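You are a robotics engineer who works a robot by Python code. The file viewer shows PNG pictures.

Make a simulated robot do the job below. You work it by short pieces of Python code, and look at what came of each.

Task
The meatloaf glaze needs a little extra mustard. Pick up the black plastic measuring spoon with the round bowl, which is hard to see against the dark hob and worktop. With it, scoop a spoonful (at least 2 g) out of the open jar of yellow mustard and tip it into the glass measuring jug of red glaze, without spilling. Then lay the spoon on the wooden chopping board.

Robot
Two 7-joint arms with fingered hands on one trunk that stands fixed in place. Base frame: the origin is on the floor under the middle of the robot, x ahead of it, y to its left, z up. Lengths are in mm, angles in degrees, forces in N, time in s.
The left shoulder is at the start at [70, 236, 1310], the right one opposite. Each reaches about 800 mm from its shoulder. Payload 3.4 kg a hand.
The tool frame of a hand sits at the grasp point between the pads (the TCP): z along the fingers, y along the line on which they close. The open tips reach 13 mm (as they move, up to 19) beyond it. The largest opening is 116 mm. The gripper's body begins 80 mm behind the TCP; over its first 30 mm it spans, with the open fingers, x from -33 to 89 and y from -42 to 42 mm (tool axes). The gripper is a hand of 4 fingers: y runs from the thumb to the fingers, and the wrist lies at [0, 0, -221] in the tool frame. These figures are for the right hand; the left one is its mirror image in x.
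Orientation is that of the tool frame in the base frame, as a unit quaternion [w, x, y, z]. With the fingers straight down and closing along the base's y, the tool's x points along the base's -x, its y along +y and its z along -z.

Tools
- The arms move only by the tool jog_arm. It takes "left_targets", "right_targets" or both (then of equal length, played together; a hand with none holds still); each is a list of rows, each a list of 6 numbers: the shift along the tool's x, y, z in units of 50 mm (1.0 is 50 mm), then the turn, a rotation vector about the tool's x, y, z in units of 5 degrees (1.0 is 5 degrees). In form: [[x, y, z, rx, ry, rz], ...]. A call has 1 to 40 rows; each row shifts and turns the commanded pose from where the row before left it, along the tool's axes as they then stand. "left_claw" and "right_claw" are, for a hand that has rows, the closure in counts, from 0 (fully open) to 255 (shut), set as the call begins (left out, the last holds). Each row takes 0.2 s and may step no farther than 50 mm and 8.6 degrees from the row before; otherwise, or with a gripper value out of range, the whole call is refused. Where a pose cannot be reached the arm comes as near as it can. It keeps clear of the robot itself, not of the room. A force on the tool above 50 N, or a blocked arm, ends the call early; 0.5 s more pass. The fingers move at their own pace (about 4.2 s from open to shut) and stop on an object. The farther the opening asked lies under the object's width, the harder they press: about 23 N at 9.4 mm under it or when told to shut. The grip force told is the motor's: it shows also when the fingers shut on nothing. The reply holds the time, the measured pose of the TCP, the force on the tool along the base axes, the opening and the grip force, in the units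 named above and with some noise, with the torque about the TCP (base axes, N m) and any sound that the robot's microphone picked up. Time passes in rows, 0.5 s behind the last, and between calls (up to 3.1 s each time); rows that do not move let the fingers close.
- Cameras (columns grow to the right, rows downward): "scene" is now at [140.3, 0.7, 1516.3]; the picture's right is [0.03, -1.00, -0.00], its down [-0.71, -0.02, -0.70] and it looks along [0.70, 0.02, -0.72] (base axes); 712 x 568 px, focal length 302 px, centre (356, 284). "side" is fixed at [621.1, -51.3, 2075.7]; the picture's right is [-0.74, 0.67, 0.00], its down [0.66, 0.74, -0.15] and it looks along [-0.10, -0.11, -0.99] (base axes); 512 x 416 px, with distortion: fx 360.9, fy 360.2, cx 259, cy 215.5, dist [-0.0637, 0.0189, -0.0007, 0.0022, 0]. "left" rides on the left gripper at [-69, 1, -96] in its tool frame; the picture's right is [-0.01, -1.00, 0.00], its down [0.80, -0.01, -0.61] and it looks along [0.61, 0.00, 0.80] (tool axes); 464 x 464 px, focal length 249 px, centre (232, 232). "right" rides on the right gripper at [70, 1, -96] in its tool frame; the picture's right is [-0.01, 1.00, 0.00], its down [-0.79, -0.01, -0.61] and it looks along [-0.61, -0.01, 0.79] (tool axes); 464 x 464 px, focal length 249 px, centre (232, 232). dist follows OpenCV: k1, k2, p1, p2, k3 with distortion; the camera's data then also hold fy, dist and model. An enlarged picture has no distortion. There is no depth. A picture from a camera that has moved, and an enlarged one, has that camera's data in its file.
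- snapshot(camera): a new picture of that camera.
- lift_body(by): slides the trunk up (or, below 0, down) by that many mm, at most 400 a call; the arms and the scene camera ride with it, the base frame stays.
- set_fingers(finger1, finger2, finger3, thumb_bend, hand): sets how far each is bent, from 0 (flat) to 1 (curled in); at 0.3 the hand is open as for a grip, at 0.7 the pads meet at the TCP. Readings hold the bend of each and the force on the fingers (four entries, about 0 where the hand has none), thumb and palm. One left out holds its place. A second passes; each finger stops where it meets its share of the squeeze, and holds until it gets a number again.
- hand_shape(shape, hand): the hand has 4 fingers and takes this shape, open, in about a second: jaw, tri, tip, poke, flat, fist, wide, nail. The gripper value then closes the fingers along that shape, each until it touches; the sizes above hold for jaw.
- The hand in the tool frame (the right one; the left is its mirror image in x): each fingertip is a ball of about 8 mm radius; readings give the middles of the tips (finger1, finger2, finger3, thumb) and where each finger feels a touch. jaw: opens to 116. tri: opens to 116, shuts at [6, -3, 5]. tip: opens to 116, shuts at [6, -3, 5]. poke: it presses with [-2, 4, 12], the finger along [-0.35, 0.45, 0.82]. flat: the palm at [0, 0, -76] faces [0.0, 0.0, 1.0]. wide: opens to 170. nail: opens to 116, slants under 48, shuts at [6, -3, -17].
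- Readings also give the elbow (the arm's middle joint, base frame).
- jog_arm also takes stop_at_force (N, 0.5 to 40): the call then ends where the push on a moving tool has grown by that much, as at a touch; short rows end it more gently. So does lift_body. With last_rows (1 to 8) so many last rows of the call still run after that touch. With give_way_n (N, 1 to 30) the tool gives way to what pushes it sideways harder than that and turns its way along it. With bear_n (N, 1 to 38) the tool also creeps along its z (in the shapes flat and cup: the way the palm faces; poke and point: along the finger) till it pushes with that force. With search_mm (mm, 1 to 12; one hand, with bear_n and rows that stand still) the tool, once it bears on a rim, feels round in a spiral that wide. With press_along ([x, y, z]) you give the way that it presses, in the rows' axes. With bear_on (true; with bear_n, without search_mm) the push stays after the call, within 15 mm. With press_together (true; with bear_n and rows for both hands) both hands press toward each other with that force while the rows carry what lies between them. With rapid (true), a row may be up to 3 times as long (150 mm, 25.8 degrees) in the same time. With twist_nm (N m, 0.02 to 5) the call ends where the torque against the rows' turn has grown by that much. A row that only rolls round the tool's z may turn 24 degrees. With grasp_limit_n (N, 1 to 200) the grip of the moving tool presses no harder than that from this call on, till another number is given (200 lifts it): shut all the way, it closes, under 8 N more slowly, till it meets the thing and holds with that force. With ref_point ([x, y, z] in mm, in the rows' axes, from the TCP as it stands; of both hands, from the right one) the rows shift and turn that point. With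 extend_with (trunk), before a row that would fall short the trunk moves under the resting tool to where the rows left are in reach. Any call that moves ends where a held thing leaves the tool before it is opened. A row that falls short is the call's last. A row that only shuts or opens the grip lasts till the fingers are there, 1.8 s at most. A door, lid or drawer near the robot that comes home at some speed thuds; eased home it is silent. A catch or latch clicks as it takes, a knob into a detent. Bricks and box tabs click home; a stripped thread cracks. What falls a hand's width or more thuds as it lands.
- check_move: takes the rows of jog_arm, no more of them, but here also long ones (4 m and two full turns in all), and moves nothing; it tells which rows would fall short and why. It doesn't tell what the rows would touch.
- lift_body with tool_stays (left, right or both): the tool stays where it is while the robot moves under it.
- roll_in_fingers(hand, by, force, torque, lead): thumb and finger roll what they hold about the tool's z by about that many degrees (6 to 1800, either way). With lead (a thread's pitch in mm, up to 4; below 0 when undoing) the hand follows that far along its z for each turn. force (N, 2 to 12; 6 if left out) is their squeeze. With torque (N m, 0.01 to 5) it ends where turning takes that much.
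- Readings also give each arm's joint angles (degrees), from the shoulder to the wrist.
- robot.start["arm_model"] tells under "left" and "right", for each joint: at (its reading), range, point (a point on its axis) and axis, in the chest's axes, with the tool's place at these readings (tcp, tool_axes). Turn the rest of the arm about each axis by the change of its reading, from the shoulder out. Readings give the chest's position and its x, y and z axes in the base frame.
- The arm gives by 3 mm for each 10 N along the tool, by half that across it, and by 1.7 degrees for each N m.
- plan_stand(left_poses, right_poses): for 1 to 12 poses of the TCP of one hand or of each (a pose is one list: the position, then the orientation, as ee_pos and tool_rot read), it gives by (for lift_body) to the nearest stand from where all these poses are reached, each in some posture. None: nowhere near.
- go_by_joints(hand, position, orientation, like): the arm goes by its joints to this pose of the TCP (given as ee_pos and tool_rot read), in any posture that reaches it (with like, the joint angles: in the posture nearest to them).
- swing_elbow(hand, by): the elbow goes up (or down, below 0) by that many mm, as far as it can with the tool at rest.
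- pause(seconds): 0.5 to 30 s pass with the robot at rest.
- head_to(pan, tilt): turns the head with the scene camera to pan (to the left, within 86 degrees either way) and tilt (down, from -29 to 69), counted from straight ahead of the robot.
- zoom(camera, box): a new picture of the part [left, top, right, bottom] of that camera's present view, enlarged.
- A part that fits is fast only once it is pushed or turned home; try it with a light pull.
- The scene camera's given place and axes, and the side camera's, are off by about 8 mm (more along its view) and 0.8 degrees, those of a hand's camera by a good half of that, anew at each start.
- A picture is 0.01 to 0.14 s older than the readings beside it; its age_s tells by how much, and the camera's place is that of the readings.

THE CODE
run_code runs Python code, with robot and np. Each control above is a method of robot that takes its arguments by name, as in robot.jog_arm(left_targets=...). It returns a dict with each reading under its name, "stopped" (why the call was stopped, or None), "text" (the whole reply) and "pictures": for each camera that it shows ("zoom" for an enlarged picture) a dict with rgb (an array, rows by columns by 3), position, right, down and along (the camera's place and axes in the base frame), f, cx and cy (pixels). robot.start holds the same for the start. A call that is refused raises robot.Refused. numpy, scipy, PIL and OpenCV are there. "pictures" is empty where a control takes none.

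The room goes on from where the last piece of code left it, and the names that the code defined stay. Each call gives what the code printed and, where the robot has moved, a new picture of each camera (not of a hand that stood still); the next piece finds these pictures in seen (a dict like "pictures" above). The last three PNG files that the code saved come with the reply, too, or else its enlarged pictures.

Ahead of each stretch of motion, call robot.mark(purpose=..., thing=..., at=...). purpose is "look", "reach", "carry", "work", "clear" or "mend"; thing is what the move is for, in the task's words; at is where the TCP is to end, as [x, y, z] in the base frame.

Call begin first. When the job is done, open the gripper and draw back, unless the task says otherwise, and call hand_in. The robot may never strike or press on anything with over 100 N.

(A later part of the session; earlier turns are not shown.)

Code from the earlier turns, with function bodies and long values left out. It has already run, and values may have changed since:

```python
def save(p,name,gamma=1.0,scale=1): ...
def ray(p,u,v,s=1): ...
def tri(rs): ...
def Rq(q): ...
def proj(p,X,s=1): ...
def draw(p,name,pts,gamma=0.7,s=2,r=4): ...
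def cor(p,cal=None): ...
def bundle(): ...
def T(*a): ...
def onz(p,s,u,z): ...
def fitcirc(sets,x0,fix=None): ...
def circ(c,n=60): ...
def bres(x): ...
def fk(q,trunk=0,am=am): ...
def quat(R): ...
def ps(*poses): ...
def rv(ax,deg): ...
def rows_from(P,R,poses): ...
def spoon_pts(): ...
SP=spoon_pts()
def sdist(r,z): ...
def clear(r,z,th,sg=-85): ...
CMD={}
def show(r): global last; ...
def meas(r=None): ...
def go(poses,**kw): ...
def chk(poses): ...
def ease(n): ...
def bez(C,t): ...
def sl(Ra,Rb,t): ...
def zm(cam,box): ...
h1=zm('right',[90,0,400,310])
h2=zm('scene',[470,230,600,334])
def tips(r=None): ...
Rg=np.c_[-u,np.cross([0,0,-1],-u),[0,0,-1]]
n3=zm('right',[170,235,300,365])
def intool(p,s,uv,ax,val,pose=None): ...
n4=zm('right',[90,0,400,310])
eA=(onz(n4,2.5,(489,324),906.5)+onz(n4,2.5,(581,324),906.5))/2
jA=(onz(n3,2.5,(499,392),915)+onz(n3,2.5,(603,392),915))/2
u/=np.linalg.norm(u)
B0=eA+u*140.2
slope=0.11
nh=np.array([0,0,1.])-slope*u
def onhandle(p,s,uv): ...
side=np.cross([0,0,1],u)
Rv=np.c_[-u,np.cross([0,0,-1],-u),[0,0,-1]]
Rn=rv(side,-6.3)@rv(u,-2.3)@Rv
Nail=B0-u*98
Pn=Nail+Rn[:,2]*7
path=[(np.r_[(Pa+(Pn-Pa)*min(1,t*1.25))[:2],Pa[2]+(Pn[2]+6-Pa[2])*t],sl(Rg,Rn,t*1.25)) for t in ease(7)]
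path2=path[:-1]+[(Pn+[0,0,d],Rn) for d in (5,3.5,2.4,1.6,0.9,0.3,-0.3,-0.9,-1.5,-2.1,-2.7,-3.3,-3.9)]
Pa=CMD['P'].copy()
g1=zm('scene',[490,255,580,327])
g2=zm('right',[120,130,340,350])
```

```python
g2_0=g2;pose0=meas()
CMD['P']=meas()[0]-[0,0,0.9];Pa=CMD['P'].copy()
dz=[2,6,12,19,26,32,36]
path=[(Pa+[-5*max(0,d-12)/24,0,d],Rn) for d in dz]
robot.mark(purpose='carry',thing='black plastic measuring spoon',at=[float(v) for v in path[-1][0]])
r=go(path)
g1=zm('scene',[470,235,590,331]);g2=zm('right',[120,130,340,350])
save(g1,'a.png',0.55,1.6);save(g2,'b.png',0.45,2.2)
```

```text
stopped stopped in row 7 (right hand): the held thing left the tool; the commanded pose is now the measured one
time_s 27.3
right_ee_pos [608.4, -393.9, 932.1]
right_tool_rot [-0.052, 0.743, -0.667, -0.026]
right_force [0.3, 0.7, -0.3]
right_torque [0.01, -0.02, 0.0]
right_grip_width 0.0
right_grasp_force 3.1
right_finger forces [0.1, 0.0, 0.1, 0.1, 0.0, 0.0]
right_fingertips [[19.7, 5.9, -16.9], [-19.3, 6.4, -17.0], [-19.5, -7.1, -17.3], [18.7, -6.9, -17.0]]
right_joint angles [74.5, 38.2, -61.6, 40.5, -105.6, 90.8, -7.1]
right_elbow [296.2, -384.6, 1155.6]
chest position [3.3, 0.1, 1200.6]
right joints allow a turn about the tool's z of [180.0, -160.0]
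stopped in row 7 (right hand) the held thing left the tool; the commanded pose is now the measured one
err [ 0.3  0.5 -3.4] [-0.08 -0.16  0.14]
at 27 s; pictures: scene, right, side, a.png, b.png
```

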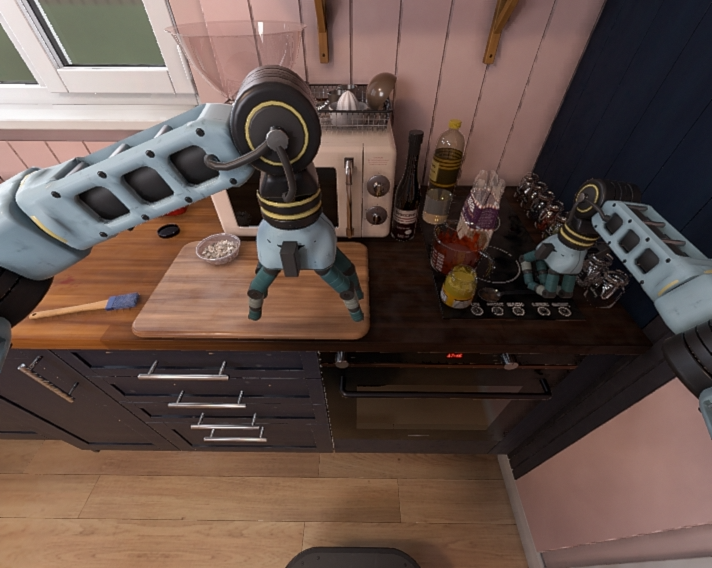

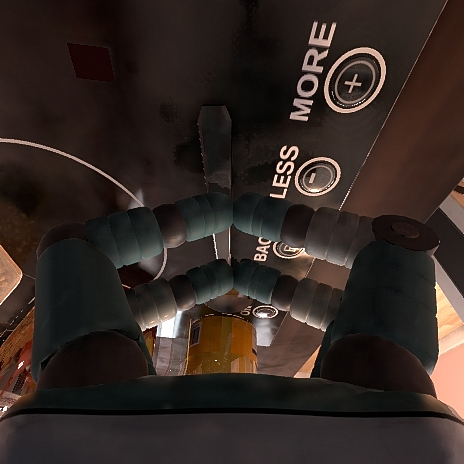

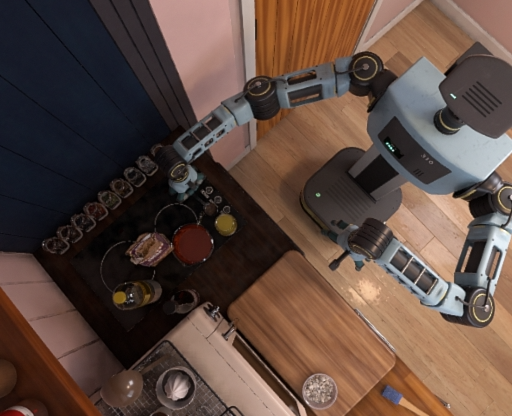

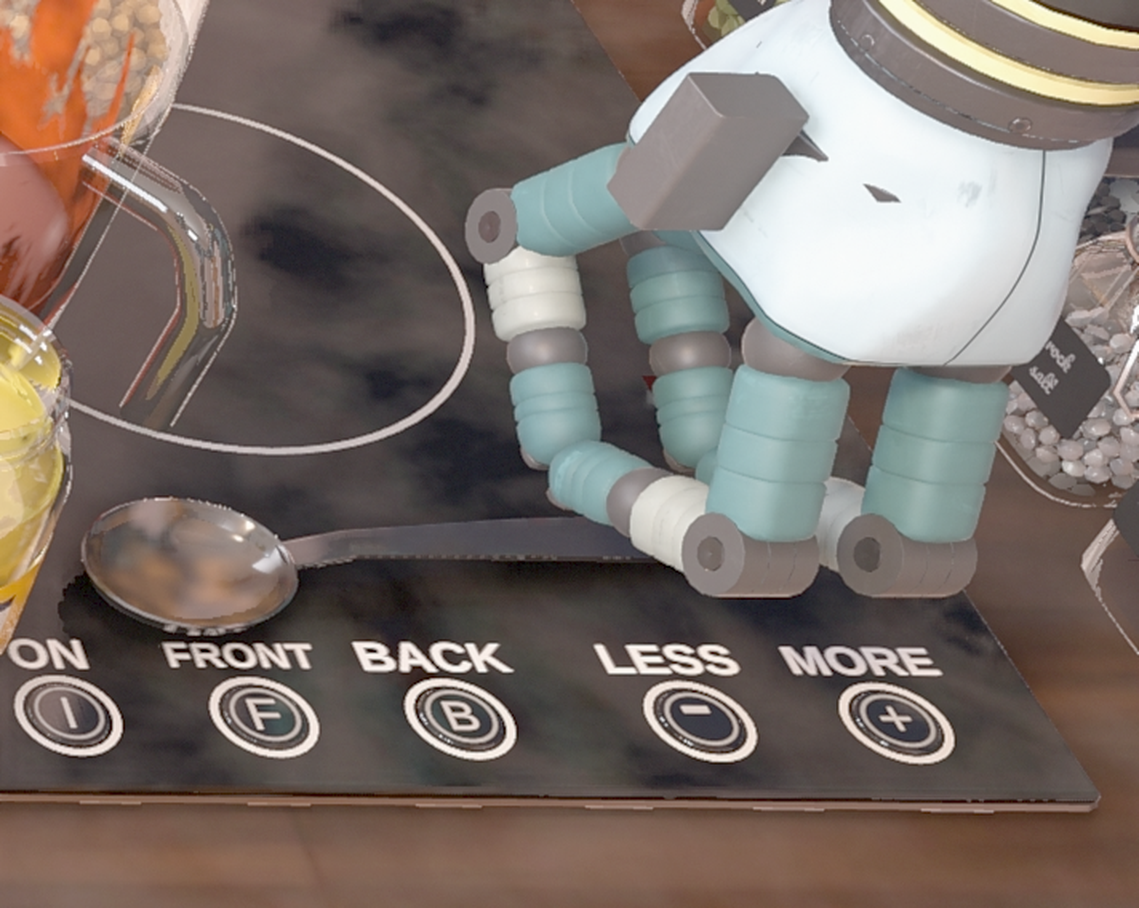

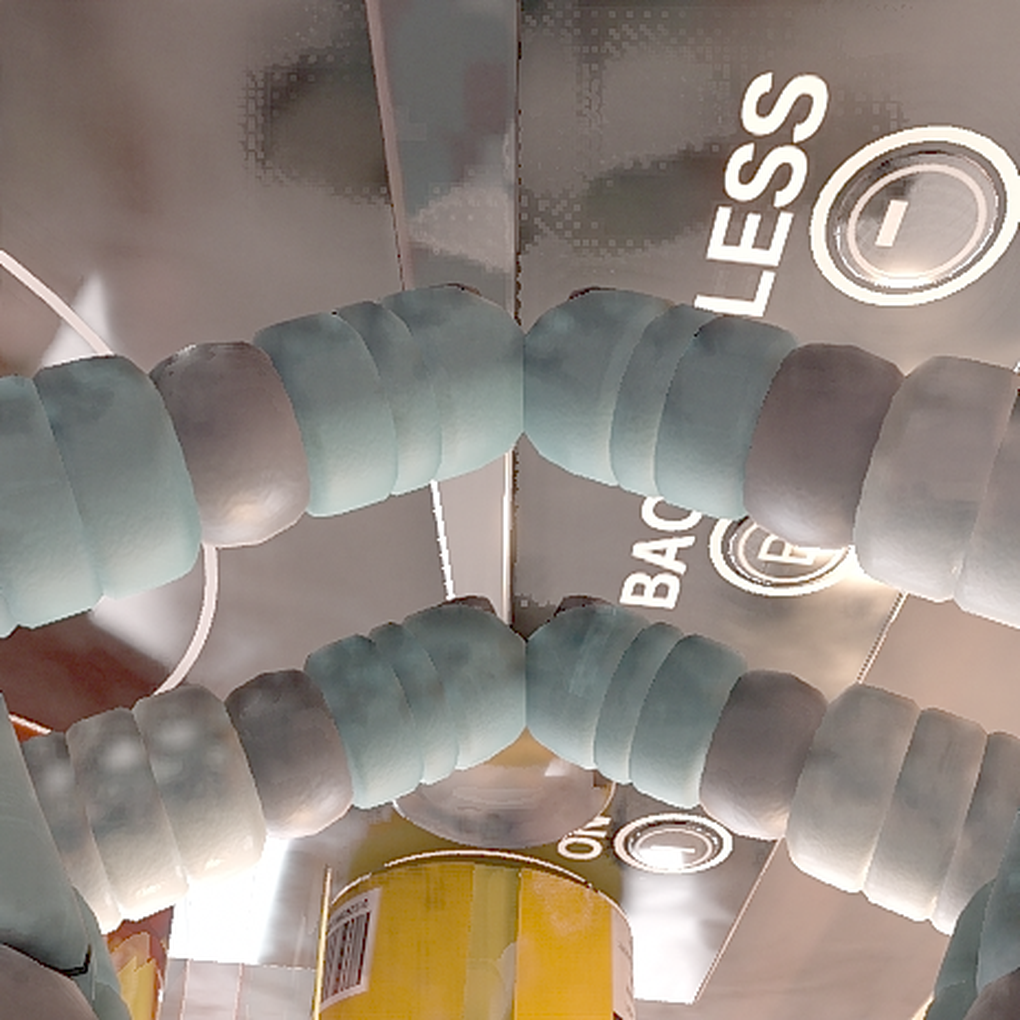

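```python
poseH=(np.array([611.6,-379.1,960.8]),Rq([0.001,0.742,-0.67,0.002]))
print('tip',intool(h1,2.5,(713,697),0,19,poseH),'dip',intool(h1,2.5,(815,762),0,19,poseH),'pip',intool(h1,2.5,(1098,840),0,29,poseH))
print('pip2',intool(h2,1.7,(634,477),0,-29,poseH),intool(h2,1.7,(434,202),0,-29,poseH),'dip',intool(h2,1.7,(457,330),0,-19,poseH))
print('box',[intool(h2,1.7,v,1,yy,poseH) for v,yy in (((530,163),9),((602,42),9),((624,158),9),((506,122),-9))])
def finger_pts(sf):
    # spoon frame, front pair at s=sf, ball middle at handle's mid height
    n0=np.interp(-sf,[25,39.3,134],[0,2.2,-8.4])-1.3
    K_=np.array([[12,0,8.2],[23,16,8.7],[38,38,11.5],[26,80,11.5]]);t=np.linspace(0,3,31)
    Q=np.c_[[np.interp(t,range(4),K_[:,i]) for i in range(3)]].T
    return np.c_[sf-0.04*Q[:,1],Q[:,0],n0+Q[:,1]],Q[:,2]
def clear2(r,z,th,sf):
    R=rv([0,1,0],th);W=SP@R.T+[r,0,z];d=sdist(np.hypot(W[:,0],W[:,1]),W[:,2])
    F,rad=finger_pts(sf);F=np.r_[F,F-[38,0,1.6]];rad=np.r_[rad,rad];F=F@R.T+[r,0,z];df=sdist(np.hypot(F[:,0],F[:,1]),F[:,2])-rad
    return d[:360].min(),d[360:].min(),df.min()
for sf in (-43,-48):
  for z in (980,975,970,965,960,955,950,946):
    out=[]
    for th in range(26,91,2):
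        best=max(((min(clear2(r,z,th,sf)),r) for r in np.arange(-2,19,1.)))
        if best[0]>=2.0: out=(th,np.round(best,1),np.round(clear2(best[1],z,th,sf),1));break
    print(sf,z,out)
m1=zm('right',[90,0,400,310]);m2=zm('side',[170,170,234,222]);m3=zm('scene',[465,265,545,329])
save(m1,'a.png',0.5,2.5);save(m2,'b.png',0.55,2);save(m3,'c.png',0.55,1.7)
```

```text
tip [19.   22.07  5.79] dip [19.   31.07 -9.92] pip [ 29.    44.98 -38.83]
pip2 [-29.    47.81 -40.05] [-29.   -42.82 -39.97] dip [-19.   -28.96 -11.86]
box [array([-54.67,   9.  , -94.26]), array([ -52.48,    9.  , -124.26]), array([-34.61,   9.  , -94.13]), array([-49.28,  -9.  , -90.53])]
-43 980 (30, array([2.3, 0. ]), array([ 2.3,  7. , 14.3]))
-43 975 (30, array([2.1, 1. ]), array([2.1, 2.5, 9.7]))
-43 970 (36, array([2.2, 3. ]), array([2.2, 2.8, 6.2]))
-43 965 (40, array([2.2, 5. ]), array([3.2, 2.9, 2.2]))
-43 960 (50, array([ 2.6, 12. ]), array([ 3.2, 11.3,  2.6]))
-43 955 (56, array([ 3., 14.]), array([ 3. , 13.7,  3. ]))
-43 950 (62, array([ 2.4, 13. ]), array([ 4.9, 14.6,  2.4]))
-43 946 []
-48 980 (30, array([2.3, 0. ]), array([ 2.3,  7. , 18.5]))
-48 975 (30, array([2.1, 1. ]), array([ 2.1,  2.5, 14.2]))
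-48 970 (36, array([2.2, 3. ]), array([ 2.2,  2.8, 10.6]))
-48 965 (36, array([2.7, 8. ]), array([2.9, 2.7, 3.8]))
-48 960 (44, array([2.8, 6. ]), array([4.9, 2.9, 2.8]))
-48 955 (54, array([ 3.1, 13. ]), array([ 3.4, 11.5,  3.1]))
-48 950 (58, array([ 2.4, 15. ]), array([ 2.6, 13. ,  2.4]))
-48 946 (62, array([ 2.5, 16. ]), array([ 2.6, 14.8,  2.5]))
at 27 s; pictures: a.png, b.png, c.png
```

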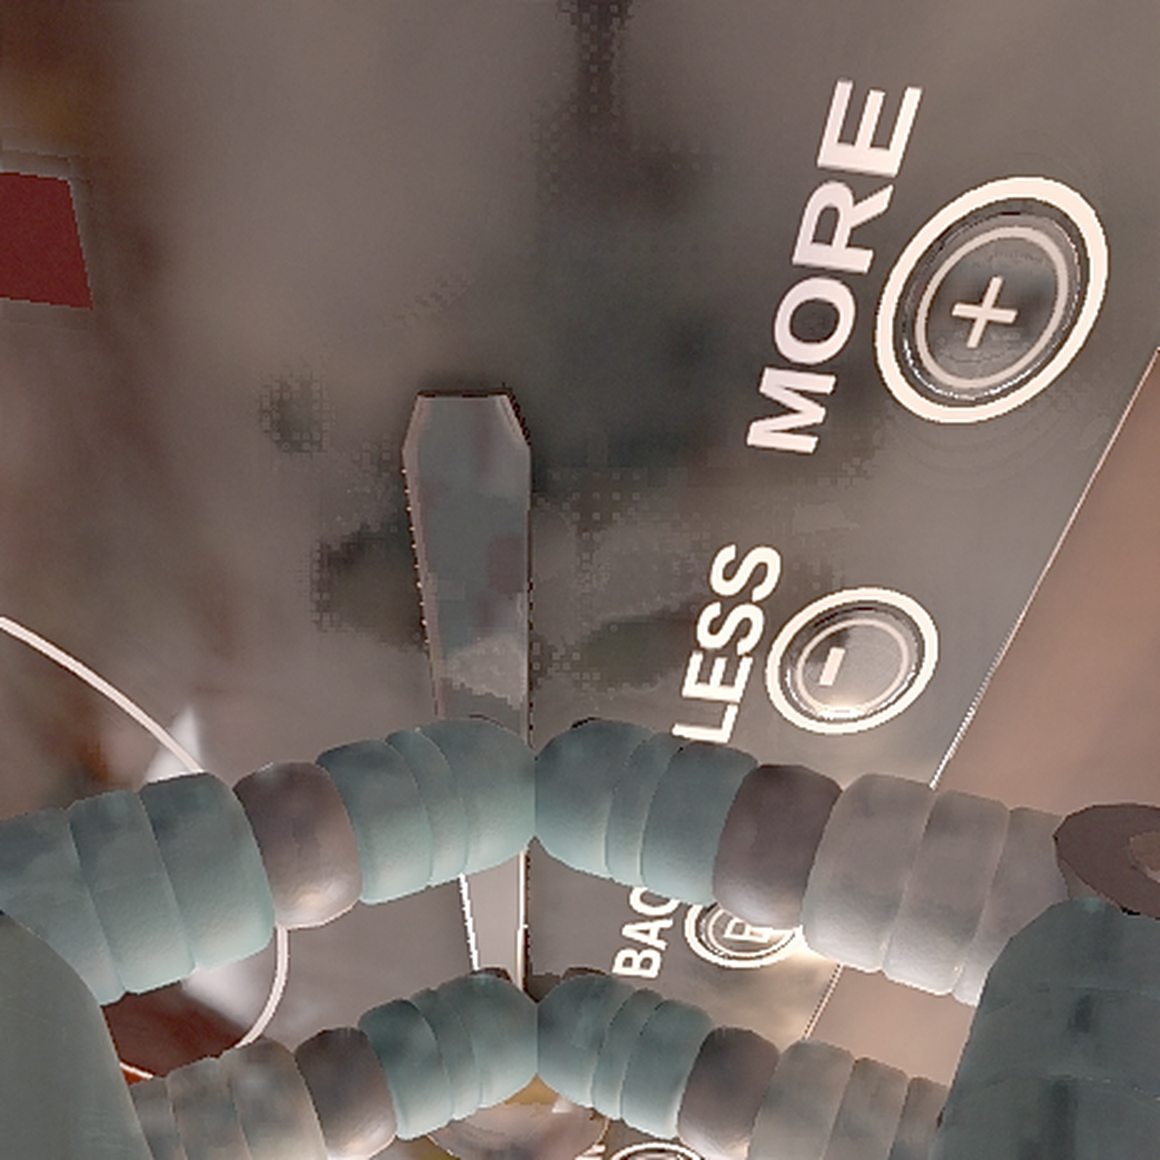

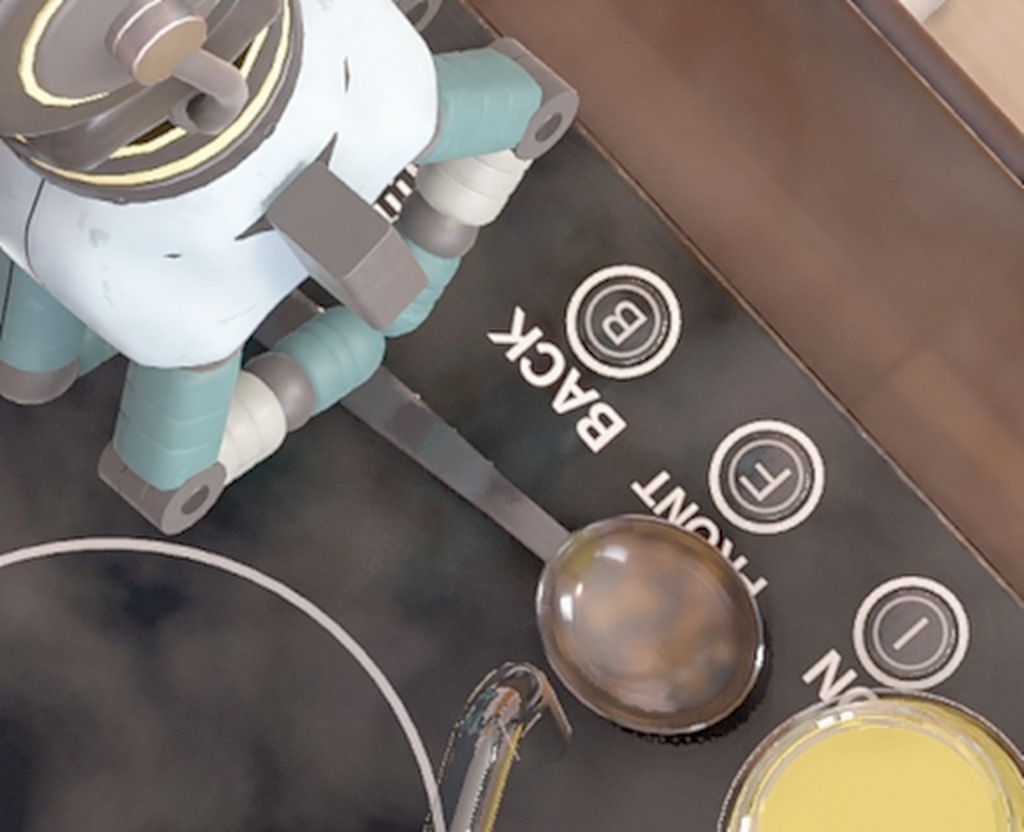

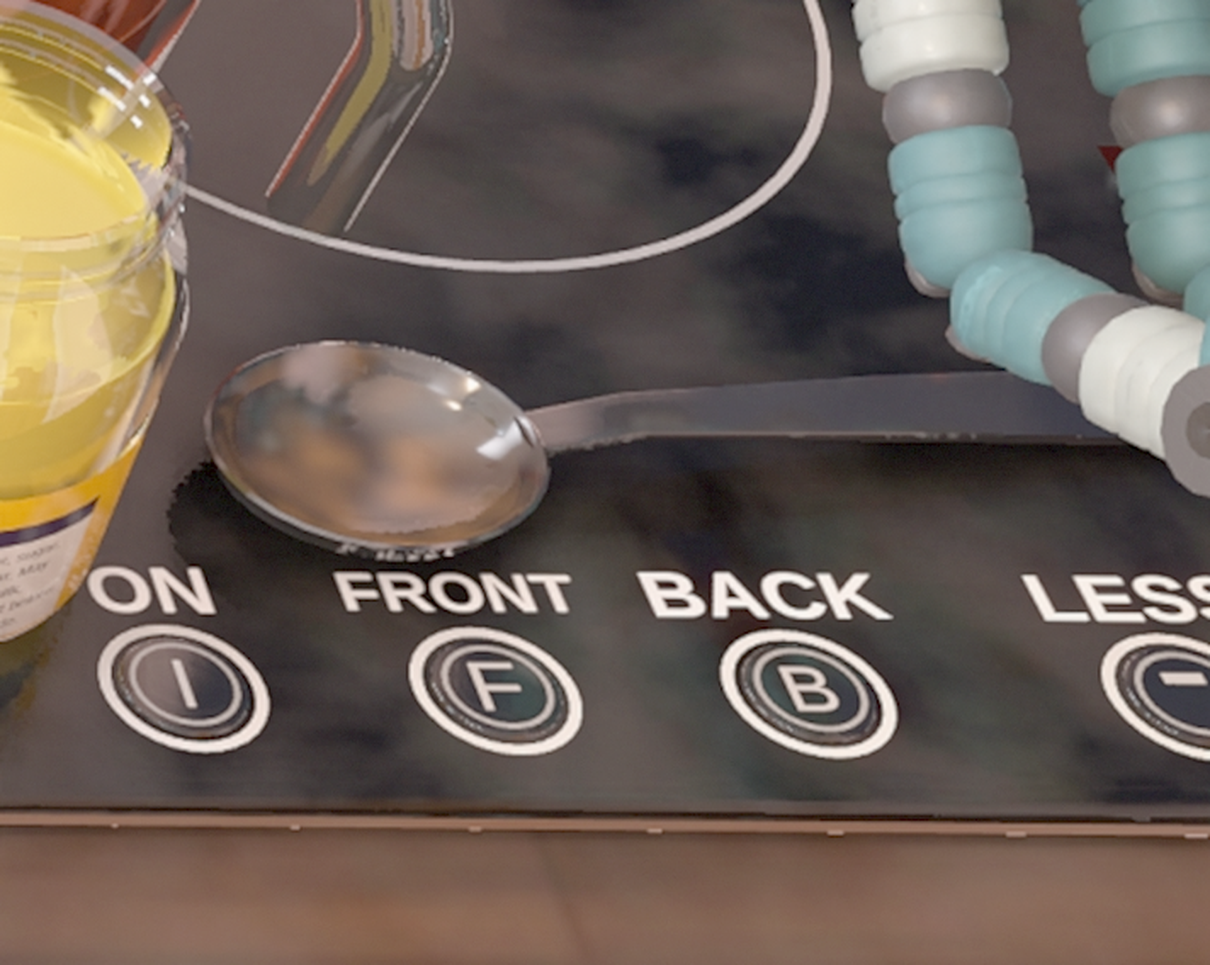

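```python
eA=(onz(m1,2.5,(419,394),906.5)+onz(m1,2.5,(512,393),906.5))/2
jA=(T((m2,2,(549,562)),(m3,1.7,(528,412)))[0]+T((m2,2,(572,533)),(m3,1.7,(547,450)))[0])/2
jA2=(onz(m2,2,(549,562),915)+onz(m2,2,(572,533),915))/2
print(eA,jA,jA2,onz(m1,2.5,(498,950),915),onz(m2,2,(651,624),914.9))
u=jA2-eA;u[2]=0;u/=np.linalg.norm(u);side=np.cross([0,0,1],u)
B0=eA+u*140.2;B0[2]=914.9;print(u,'bowl',B0)
Rv=np.c_[-u,np.cross([0,0,-1],-u),[0,0,-1]]
Rx=rv(side,-2.8)@Rv
Tm=B0-u*65;Tm[2]=905+10.2
Px=Tm-Rx[:,2]*4.5;print(Px)
robot.mark(purpose='mend',thing='black plastic measuring spoon',at=[float(v) for v in Px+[0,0,8]])
r=robot.hand_shape(shape='jaw',hand='right')
Pa,Ra=CMD['P'].copy(),CMD['R'].copy()
path=[(Pa+(Px+[0,0,8]-Pa)*[t,t,t**3],sl(Ra,Rx,t)) for t in ease(16)]
r=go(path,right_claw=207)
g2=zm('right',[120,130,340,350]);save(g2,'b.png',0.45,2.2)
g1=zm('scene',[465,240,575,328]);save(g1,'a.png',0.55,1.6)
```

```text
[ 622.42 -438.52  906.5 ] [ 607.95 -326.55  915.05] [ 608.   -326.36  915.  ] [ 610.73 -350.03  915.  ] [ 604.79 -301.79  914.9 ]
[-0.13  0.99  0.  ] bowl [ 604.54 -299.47  914.9 ]
[ 612.86 -364.15  919.69]
stopped None
time_s 33.3
right_ee_pos [613.8, -364.3, 928.2]
right_tool_rot [-0.018, 0.749, -0.662, -0.019]
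right_force [0.4, 0.1, 0.5]
right_torque [0.03, 0.03, -0.03]
right_grip_width 20.3
right_grasp_force 0.0
right_finger forces [0.1, 0.0, 0.0, 0.1, 0.0, 0.0]
right_fingertips [[19.1, 18.1, 5.6], [-19.4, 19.4, 4.5], [-19.1, -18.9, 5.2], [18.7, -18.9, 5.1]]
right_joint angles [75.2, 34.4, -64.1, 41.2, -108.0, 91.9, -3.2]
right_elbow [307.8, -368.6, 1154.0]
chest position [3.5, 0.2, 1200.6]
right joints allow a turn about the tool's z of [180.0, -170.0]
err [ 0.94 -0.15  0.51] [ 0.21 -0.08 -0.27]
at 33 s; pictures: scene, right, side, b.png, a.png
```

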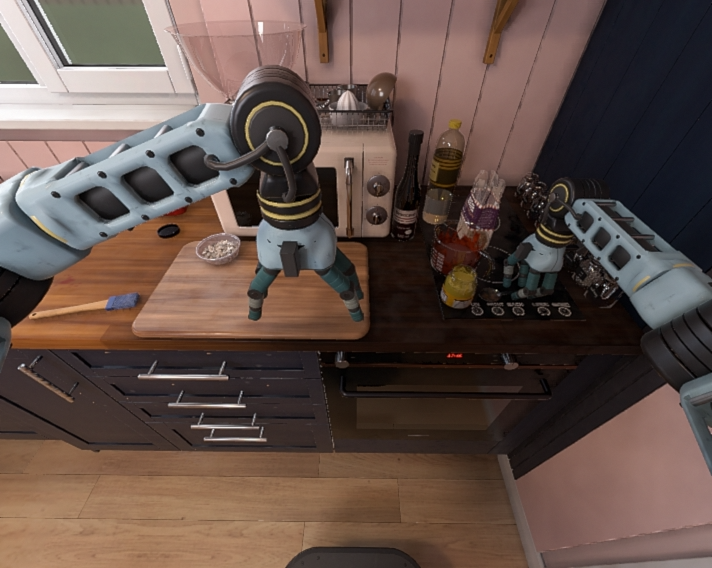

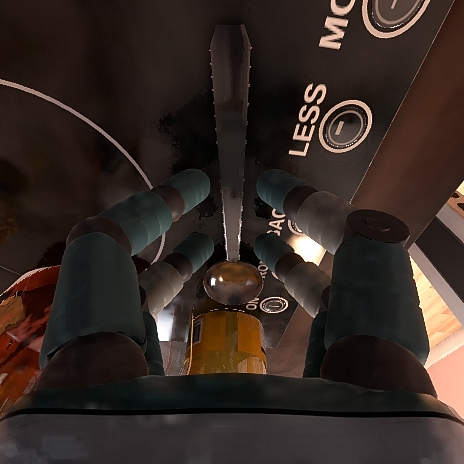

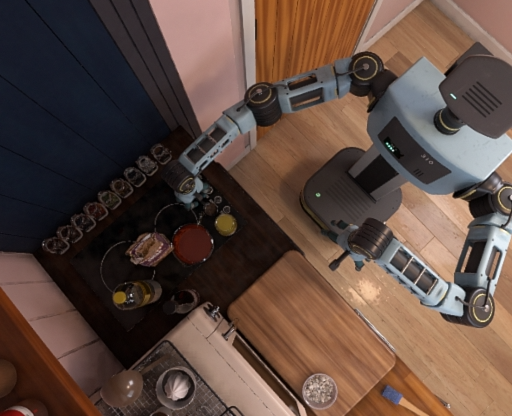

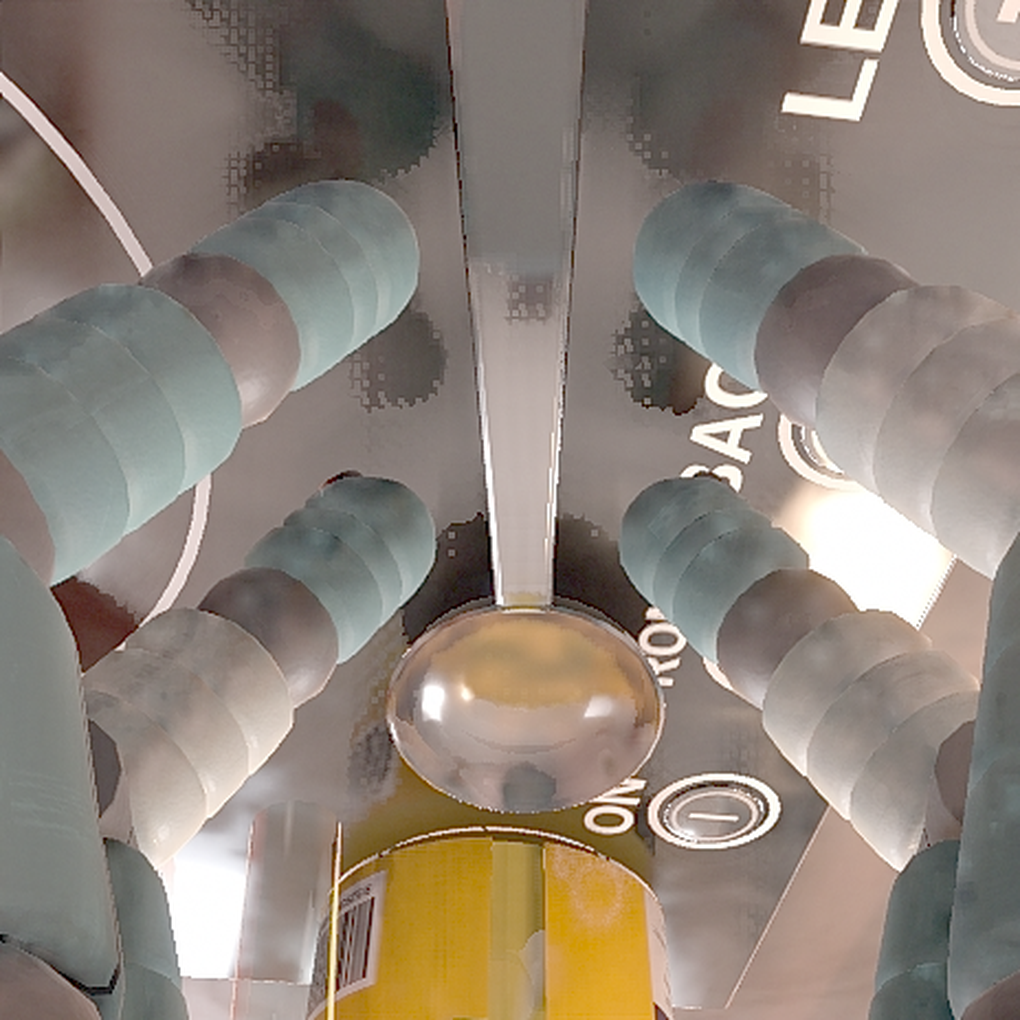

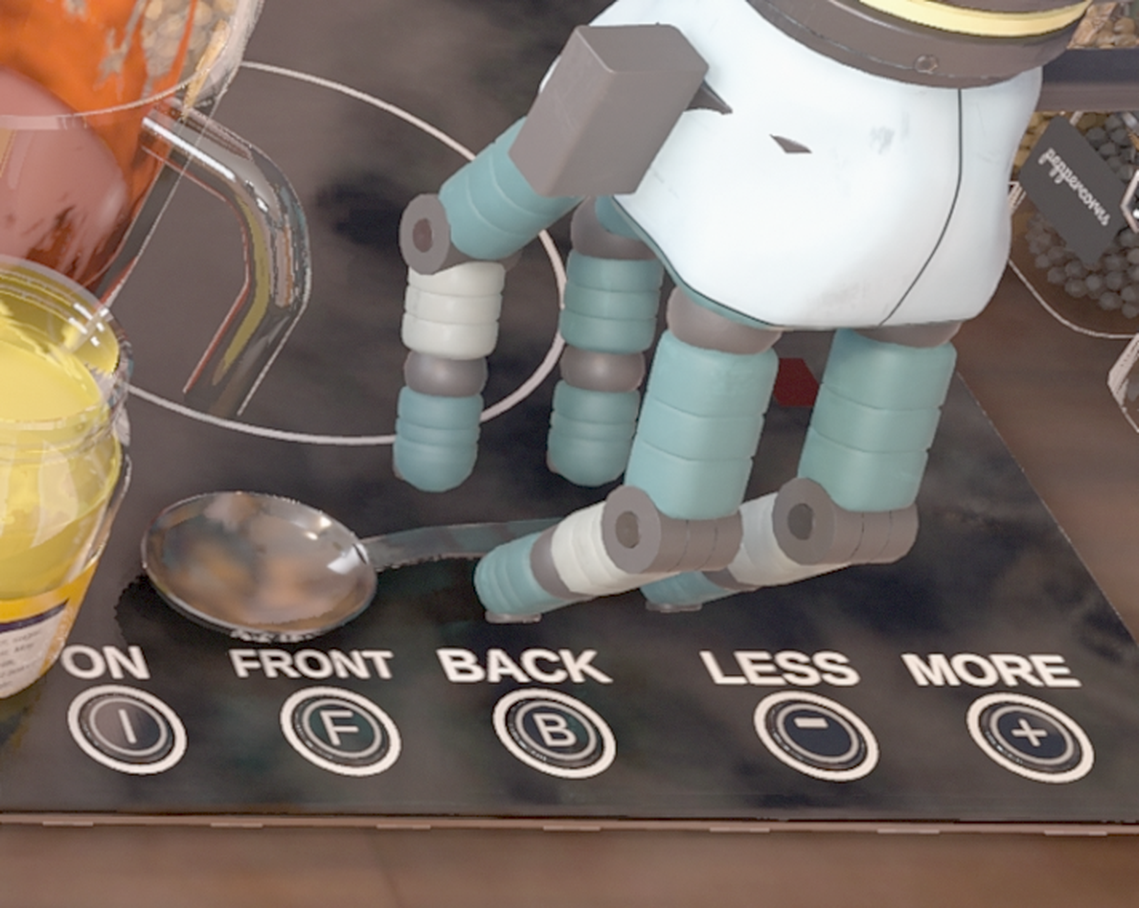

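```python
jB=onz(g2,2.2,(524,607),915.2);print(jB)
B0=(jB+jA)/2+u*24.8;print(B0)
Tm=B0-u*64.5;Tm[2]=905+10.2
Px=Tm-Rx[:,2]*4.5;Px[0]-=0.3;print(Px)
robot.mark(purpose='mend',thing='black plastic measuring spoon',at=[float(v) for v in Px])
path=[(Px+[0,0,d],Rx) for d in (6,4,2.5,1.5,0.7,0.1,-0.4,-0.9,-1.4,-1.9,-2.4,-2.9,-3.4,-3.9)]
r=go(path,stop_at_force=2.0)
g2=zm('right',[120,130,340,350]);save(g2,'b.png',0.45,2.2)
print([t[2] for t in tips()])
```

```text
[ 608.94 -324.16  915.2 ]
[ 605.28 -300.76  915.12]
[ 613.24 -364.95  919.69]
stopped stopped in row 12 (right hand): the force on the tool changed by as much as was asked; the commanded pose now lies on the row's line, as far along as the tool got
time_s 36.1
right_ee_pos [613.8, -365.8, 919.8]
right_tool_rot [-0.014, 0.748, -0.663, -0.017]
right_force [-0.1, 0.8, 1.0]
right_torque [-0.03, 0.01, 0.0]
right_grip_width 20.3
right_grasp_force 0.2
right_finger forces [0.5, 0.0, 0.0, 0.1, 1.4, 0.2]
right_fingertips [[19.0, 19.1, 4.5], [-19.4, 19.4, 4.5], [-19.1, -18.9, 5.2], [18.8, -18.2, 5.1]]
right_joint angles [74.8, 33.7, -64.5, 40.1, -108.4, 90.8, -3.6]
right_elbow [306.1, -364.1, 1148.7]
chest position [3.4, 0.4, 1200.6]
right_touch [[22.3, 20.3, 14.1], None, None, [23.5, -20.0, 13.9]]
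right joints allow a turn about the tool's z of [180.0, -160.0]
stopped in row 12 (right hand) the force on the tool changed by as much as was asked; the commanded pose now lies on the row's line, as far along as the tool got
err [ 0.56 -0.85  4.01] [-0.29  0.06 -0.43]
[np.float64(914.4986085849945), np.float64(916.1892816624947), np.float64(915.4155258624312), np.float64(913.8483621760818)]
at 36 s; pictures: scene, right, side, b.png
```

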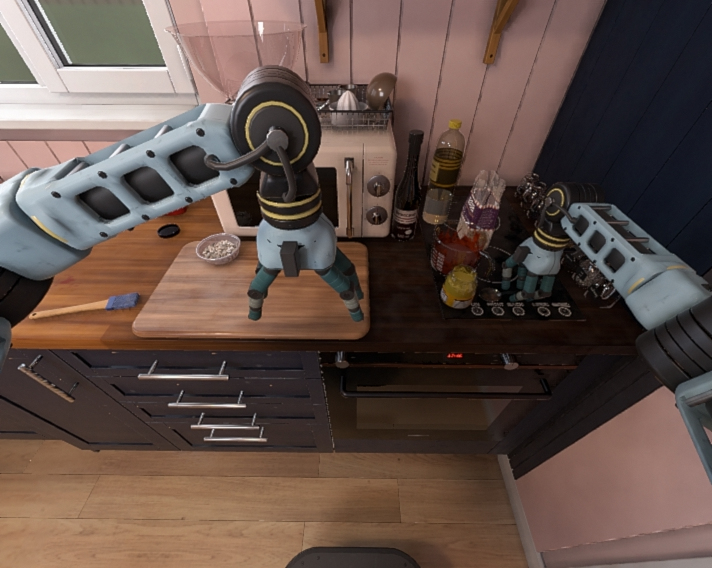

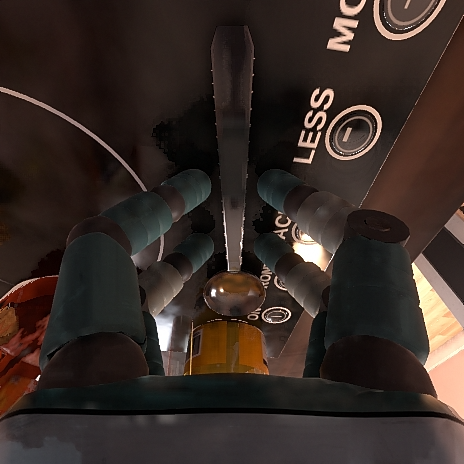

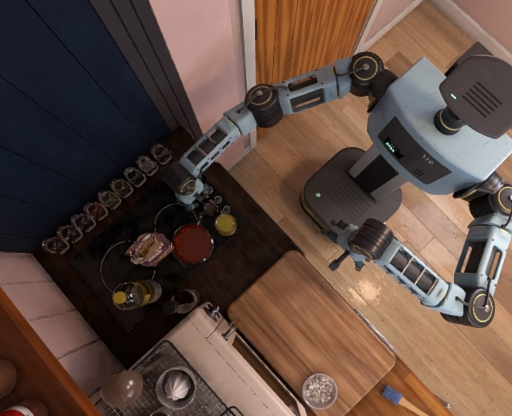

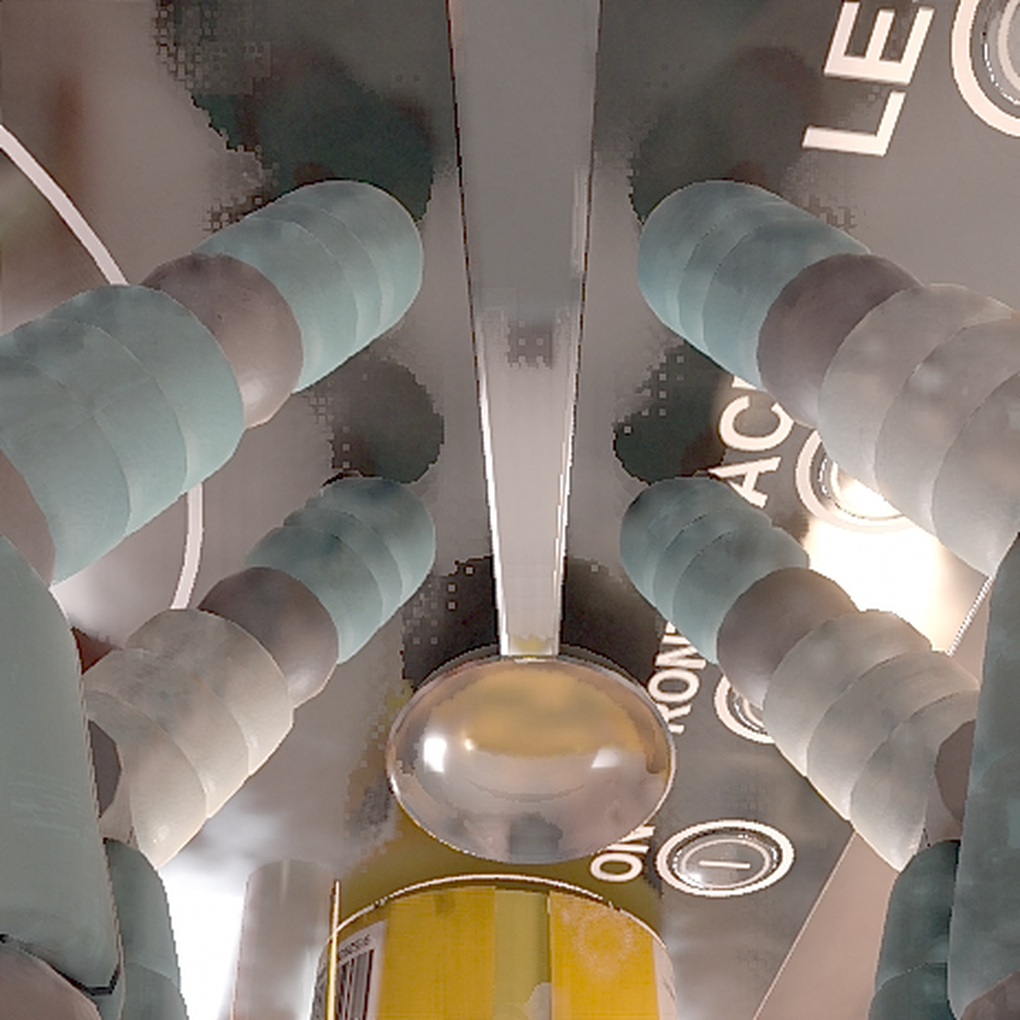

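```python
Pa=CMD['P'].copy();CMD['R']=Rx
robot.mark(purpose='mend',thing='black plastic measuring spoon',at=[float(v) for v in Pa])
r=go([(Pa-[0,0,0.2],Rx)]*6,right_claw=255,grasp_limit_n=4)
g2=zm('right',[120,130,340,350]);save(g2,'b.png',0.45,2.2)
print([t[2] for t in tips()])
```

```text
stopped None
time_s 38.3
right_ee_pos [613.5, -366.0, 919.9]
right_tool_rot [-0.014, 0.748, -0.663, -0.017]
right_force [0.2, 0.0, 2.9]
right_torque [-0.03, 0.01, -0.03]
right_grip_width 6.0
right_grasp_force 4.1
right_finger forces [5.6, 3.8, 3.6, 0.1, 5.3, 0.0]
right_fingertips [[18.8, 12.7, 4.9], [-19.0, 10.9, 4.5], [-18.9, -10.9, 4.8], [18.6, -10.9, 4.8]]
right_joint angles [74.8, 33.6, -64.6, 40.0, -108.4, 90.9, -3.6]
right_elbow [306.1, -364.1, 1148.7]
chest position [3.1, 0.4, 1200.6]
left_mean force [-0.08, 0.29, 0.13]
right_mean force [-0.69, -0.08, 1.76]
right_touch [[20.3, 9.5, 7.0], [-17.9, 5.5, 5.6], [-17.2, -4.3, 5.0], [18.7, -6.0, 6.2]]
right joints allow a turn about the tool's z of [180.0, -160.0]
err [-0.3 -0.2  0.3] [-0.29  0.06 -0.43]
[np.float64(914.1975681251113), np.float64(916.2580864742216), np.float64(915.9191242529198), np.float64(914.268544696756)]
at 38 s; pictures: scene, right, side, b.png
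```

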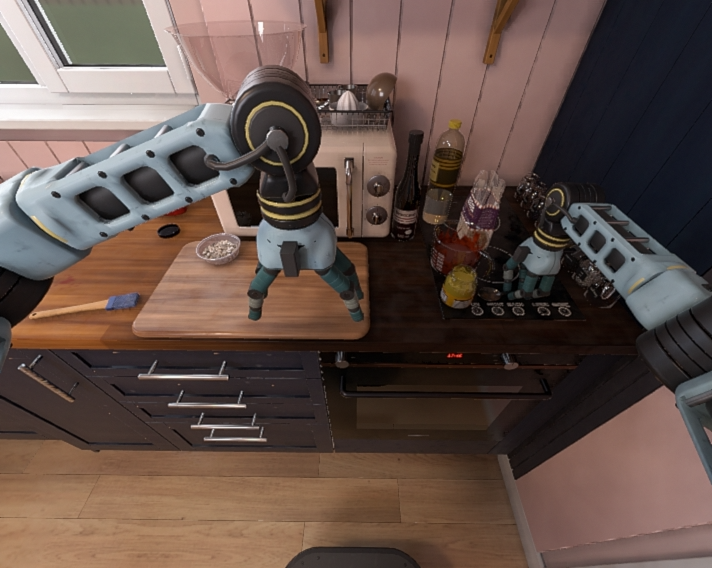

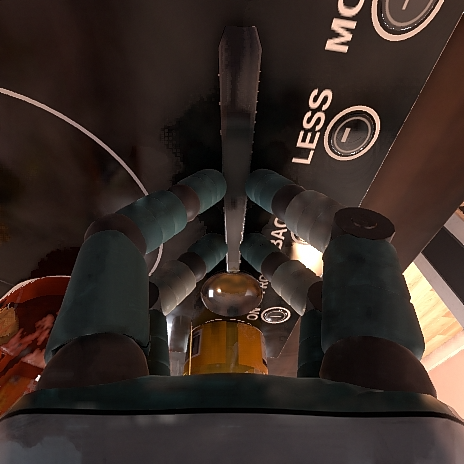

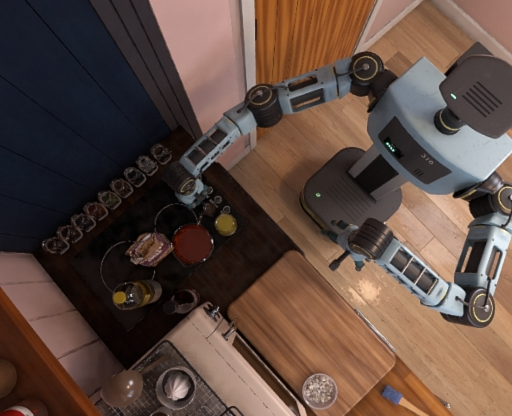

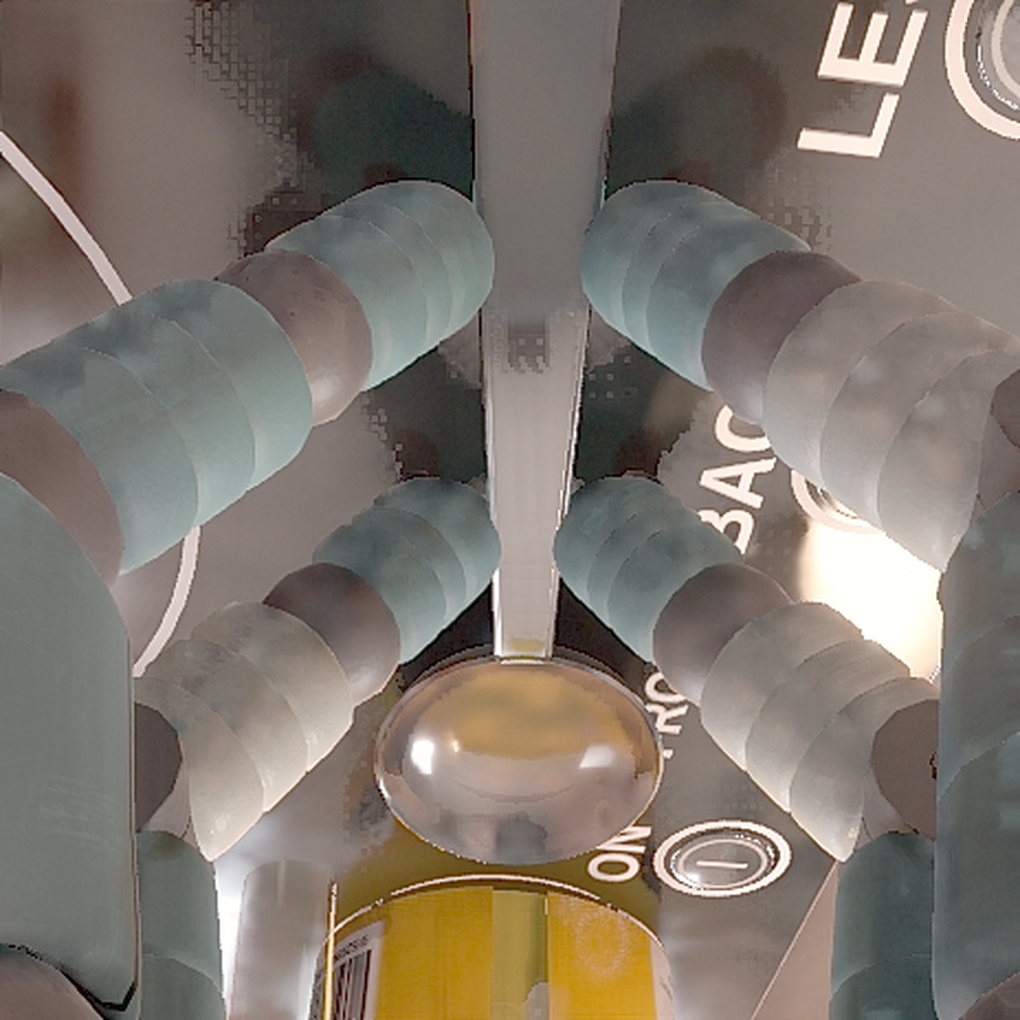

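```python
g2_0=g2;pose0=meas()
Pa=CMD['P'].copy()
dz=[0.8,2,4,6.5,9,11,12]
path=[(Pa+[0,0,d],Rx) for d in dz]
robot.mark(purpose='carry',thing='black plastic measuring spoon',at=[float(v) for v in path[-1][0]])
r=go(path)
g1=zm('scene',[465,240,575,328]);g2=zm('right',[120,130,340,350])
save(g1,'a.png',0.55,1.6);save(g2,'b.png',0.45,2.2)
```

```text
stopped None
time_s 40.1
right_ee_pos [613.7, -364.9, 931.7]
right_tool_rot [-0.016, 0.749, -0.662, -0.018]
right_force [0.1, 0.8, 0.3]
right_torque [0.0, 0.02, -0.01]
right_grip_width 6.0
right_grasp_force 3.4
right_finger forces [4.3, 3.7, 3.6, 0.0, 4.5, 0.1]
right_fingertips [[18.8, 12.7, 4.9], [-19.0, 10.9, 4.5], [-18.9, -10.9, 4.8], [18.6, -10.9, 4.8]]
right_joint angles [75.8, 34.1, -64.4, 40.9, -108.2, 92.2, -3.2]
right_elbow [308.1, -366.3, 1155.8]
chest position [3.6, 0.3, 1200.6]
right_touch [[19.3, 7.0, 4.7], [-17.4, 5.1, 5.6], [-17.1, -5.6, 5.0], [18.9, -4.7, 4.3]]
right joints allow a turn about the tool's z of [180.0, -170.0]
err [-0.1  0.9  0.1] [-0.04 -0.01 -0.27]
at 40 s; pictures: scene, right, side, a.png, b.png
```

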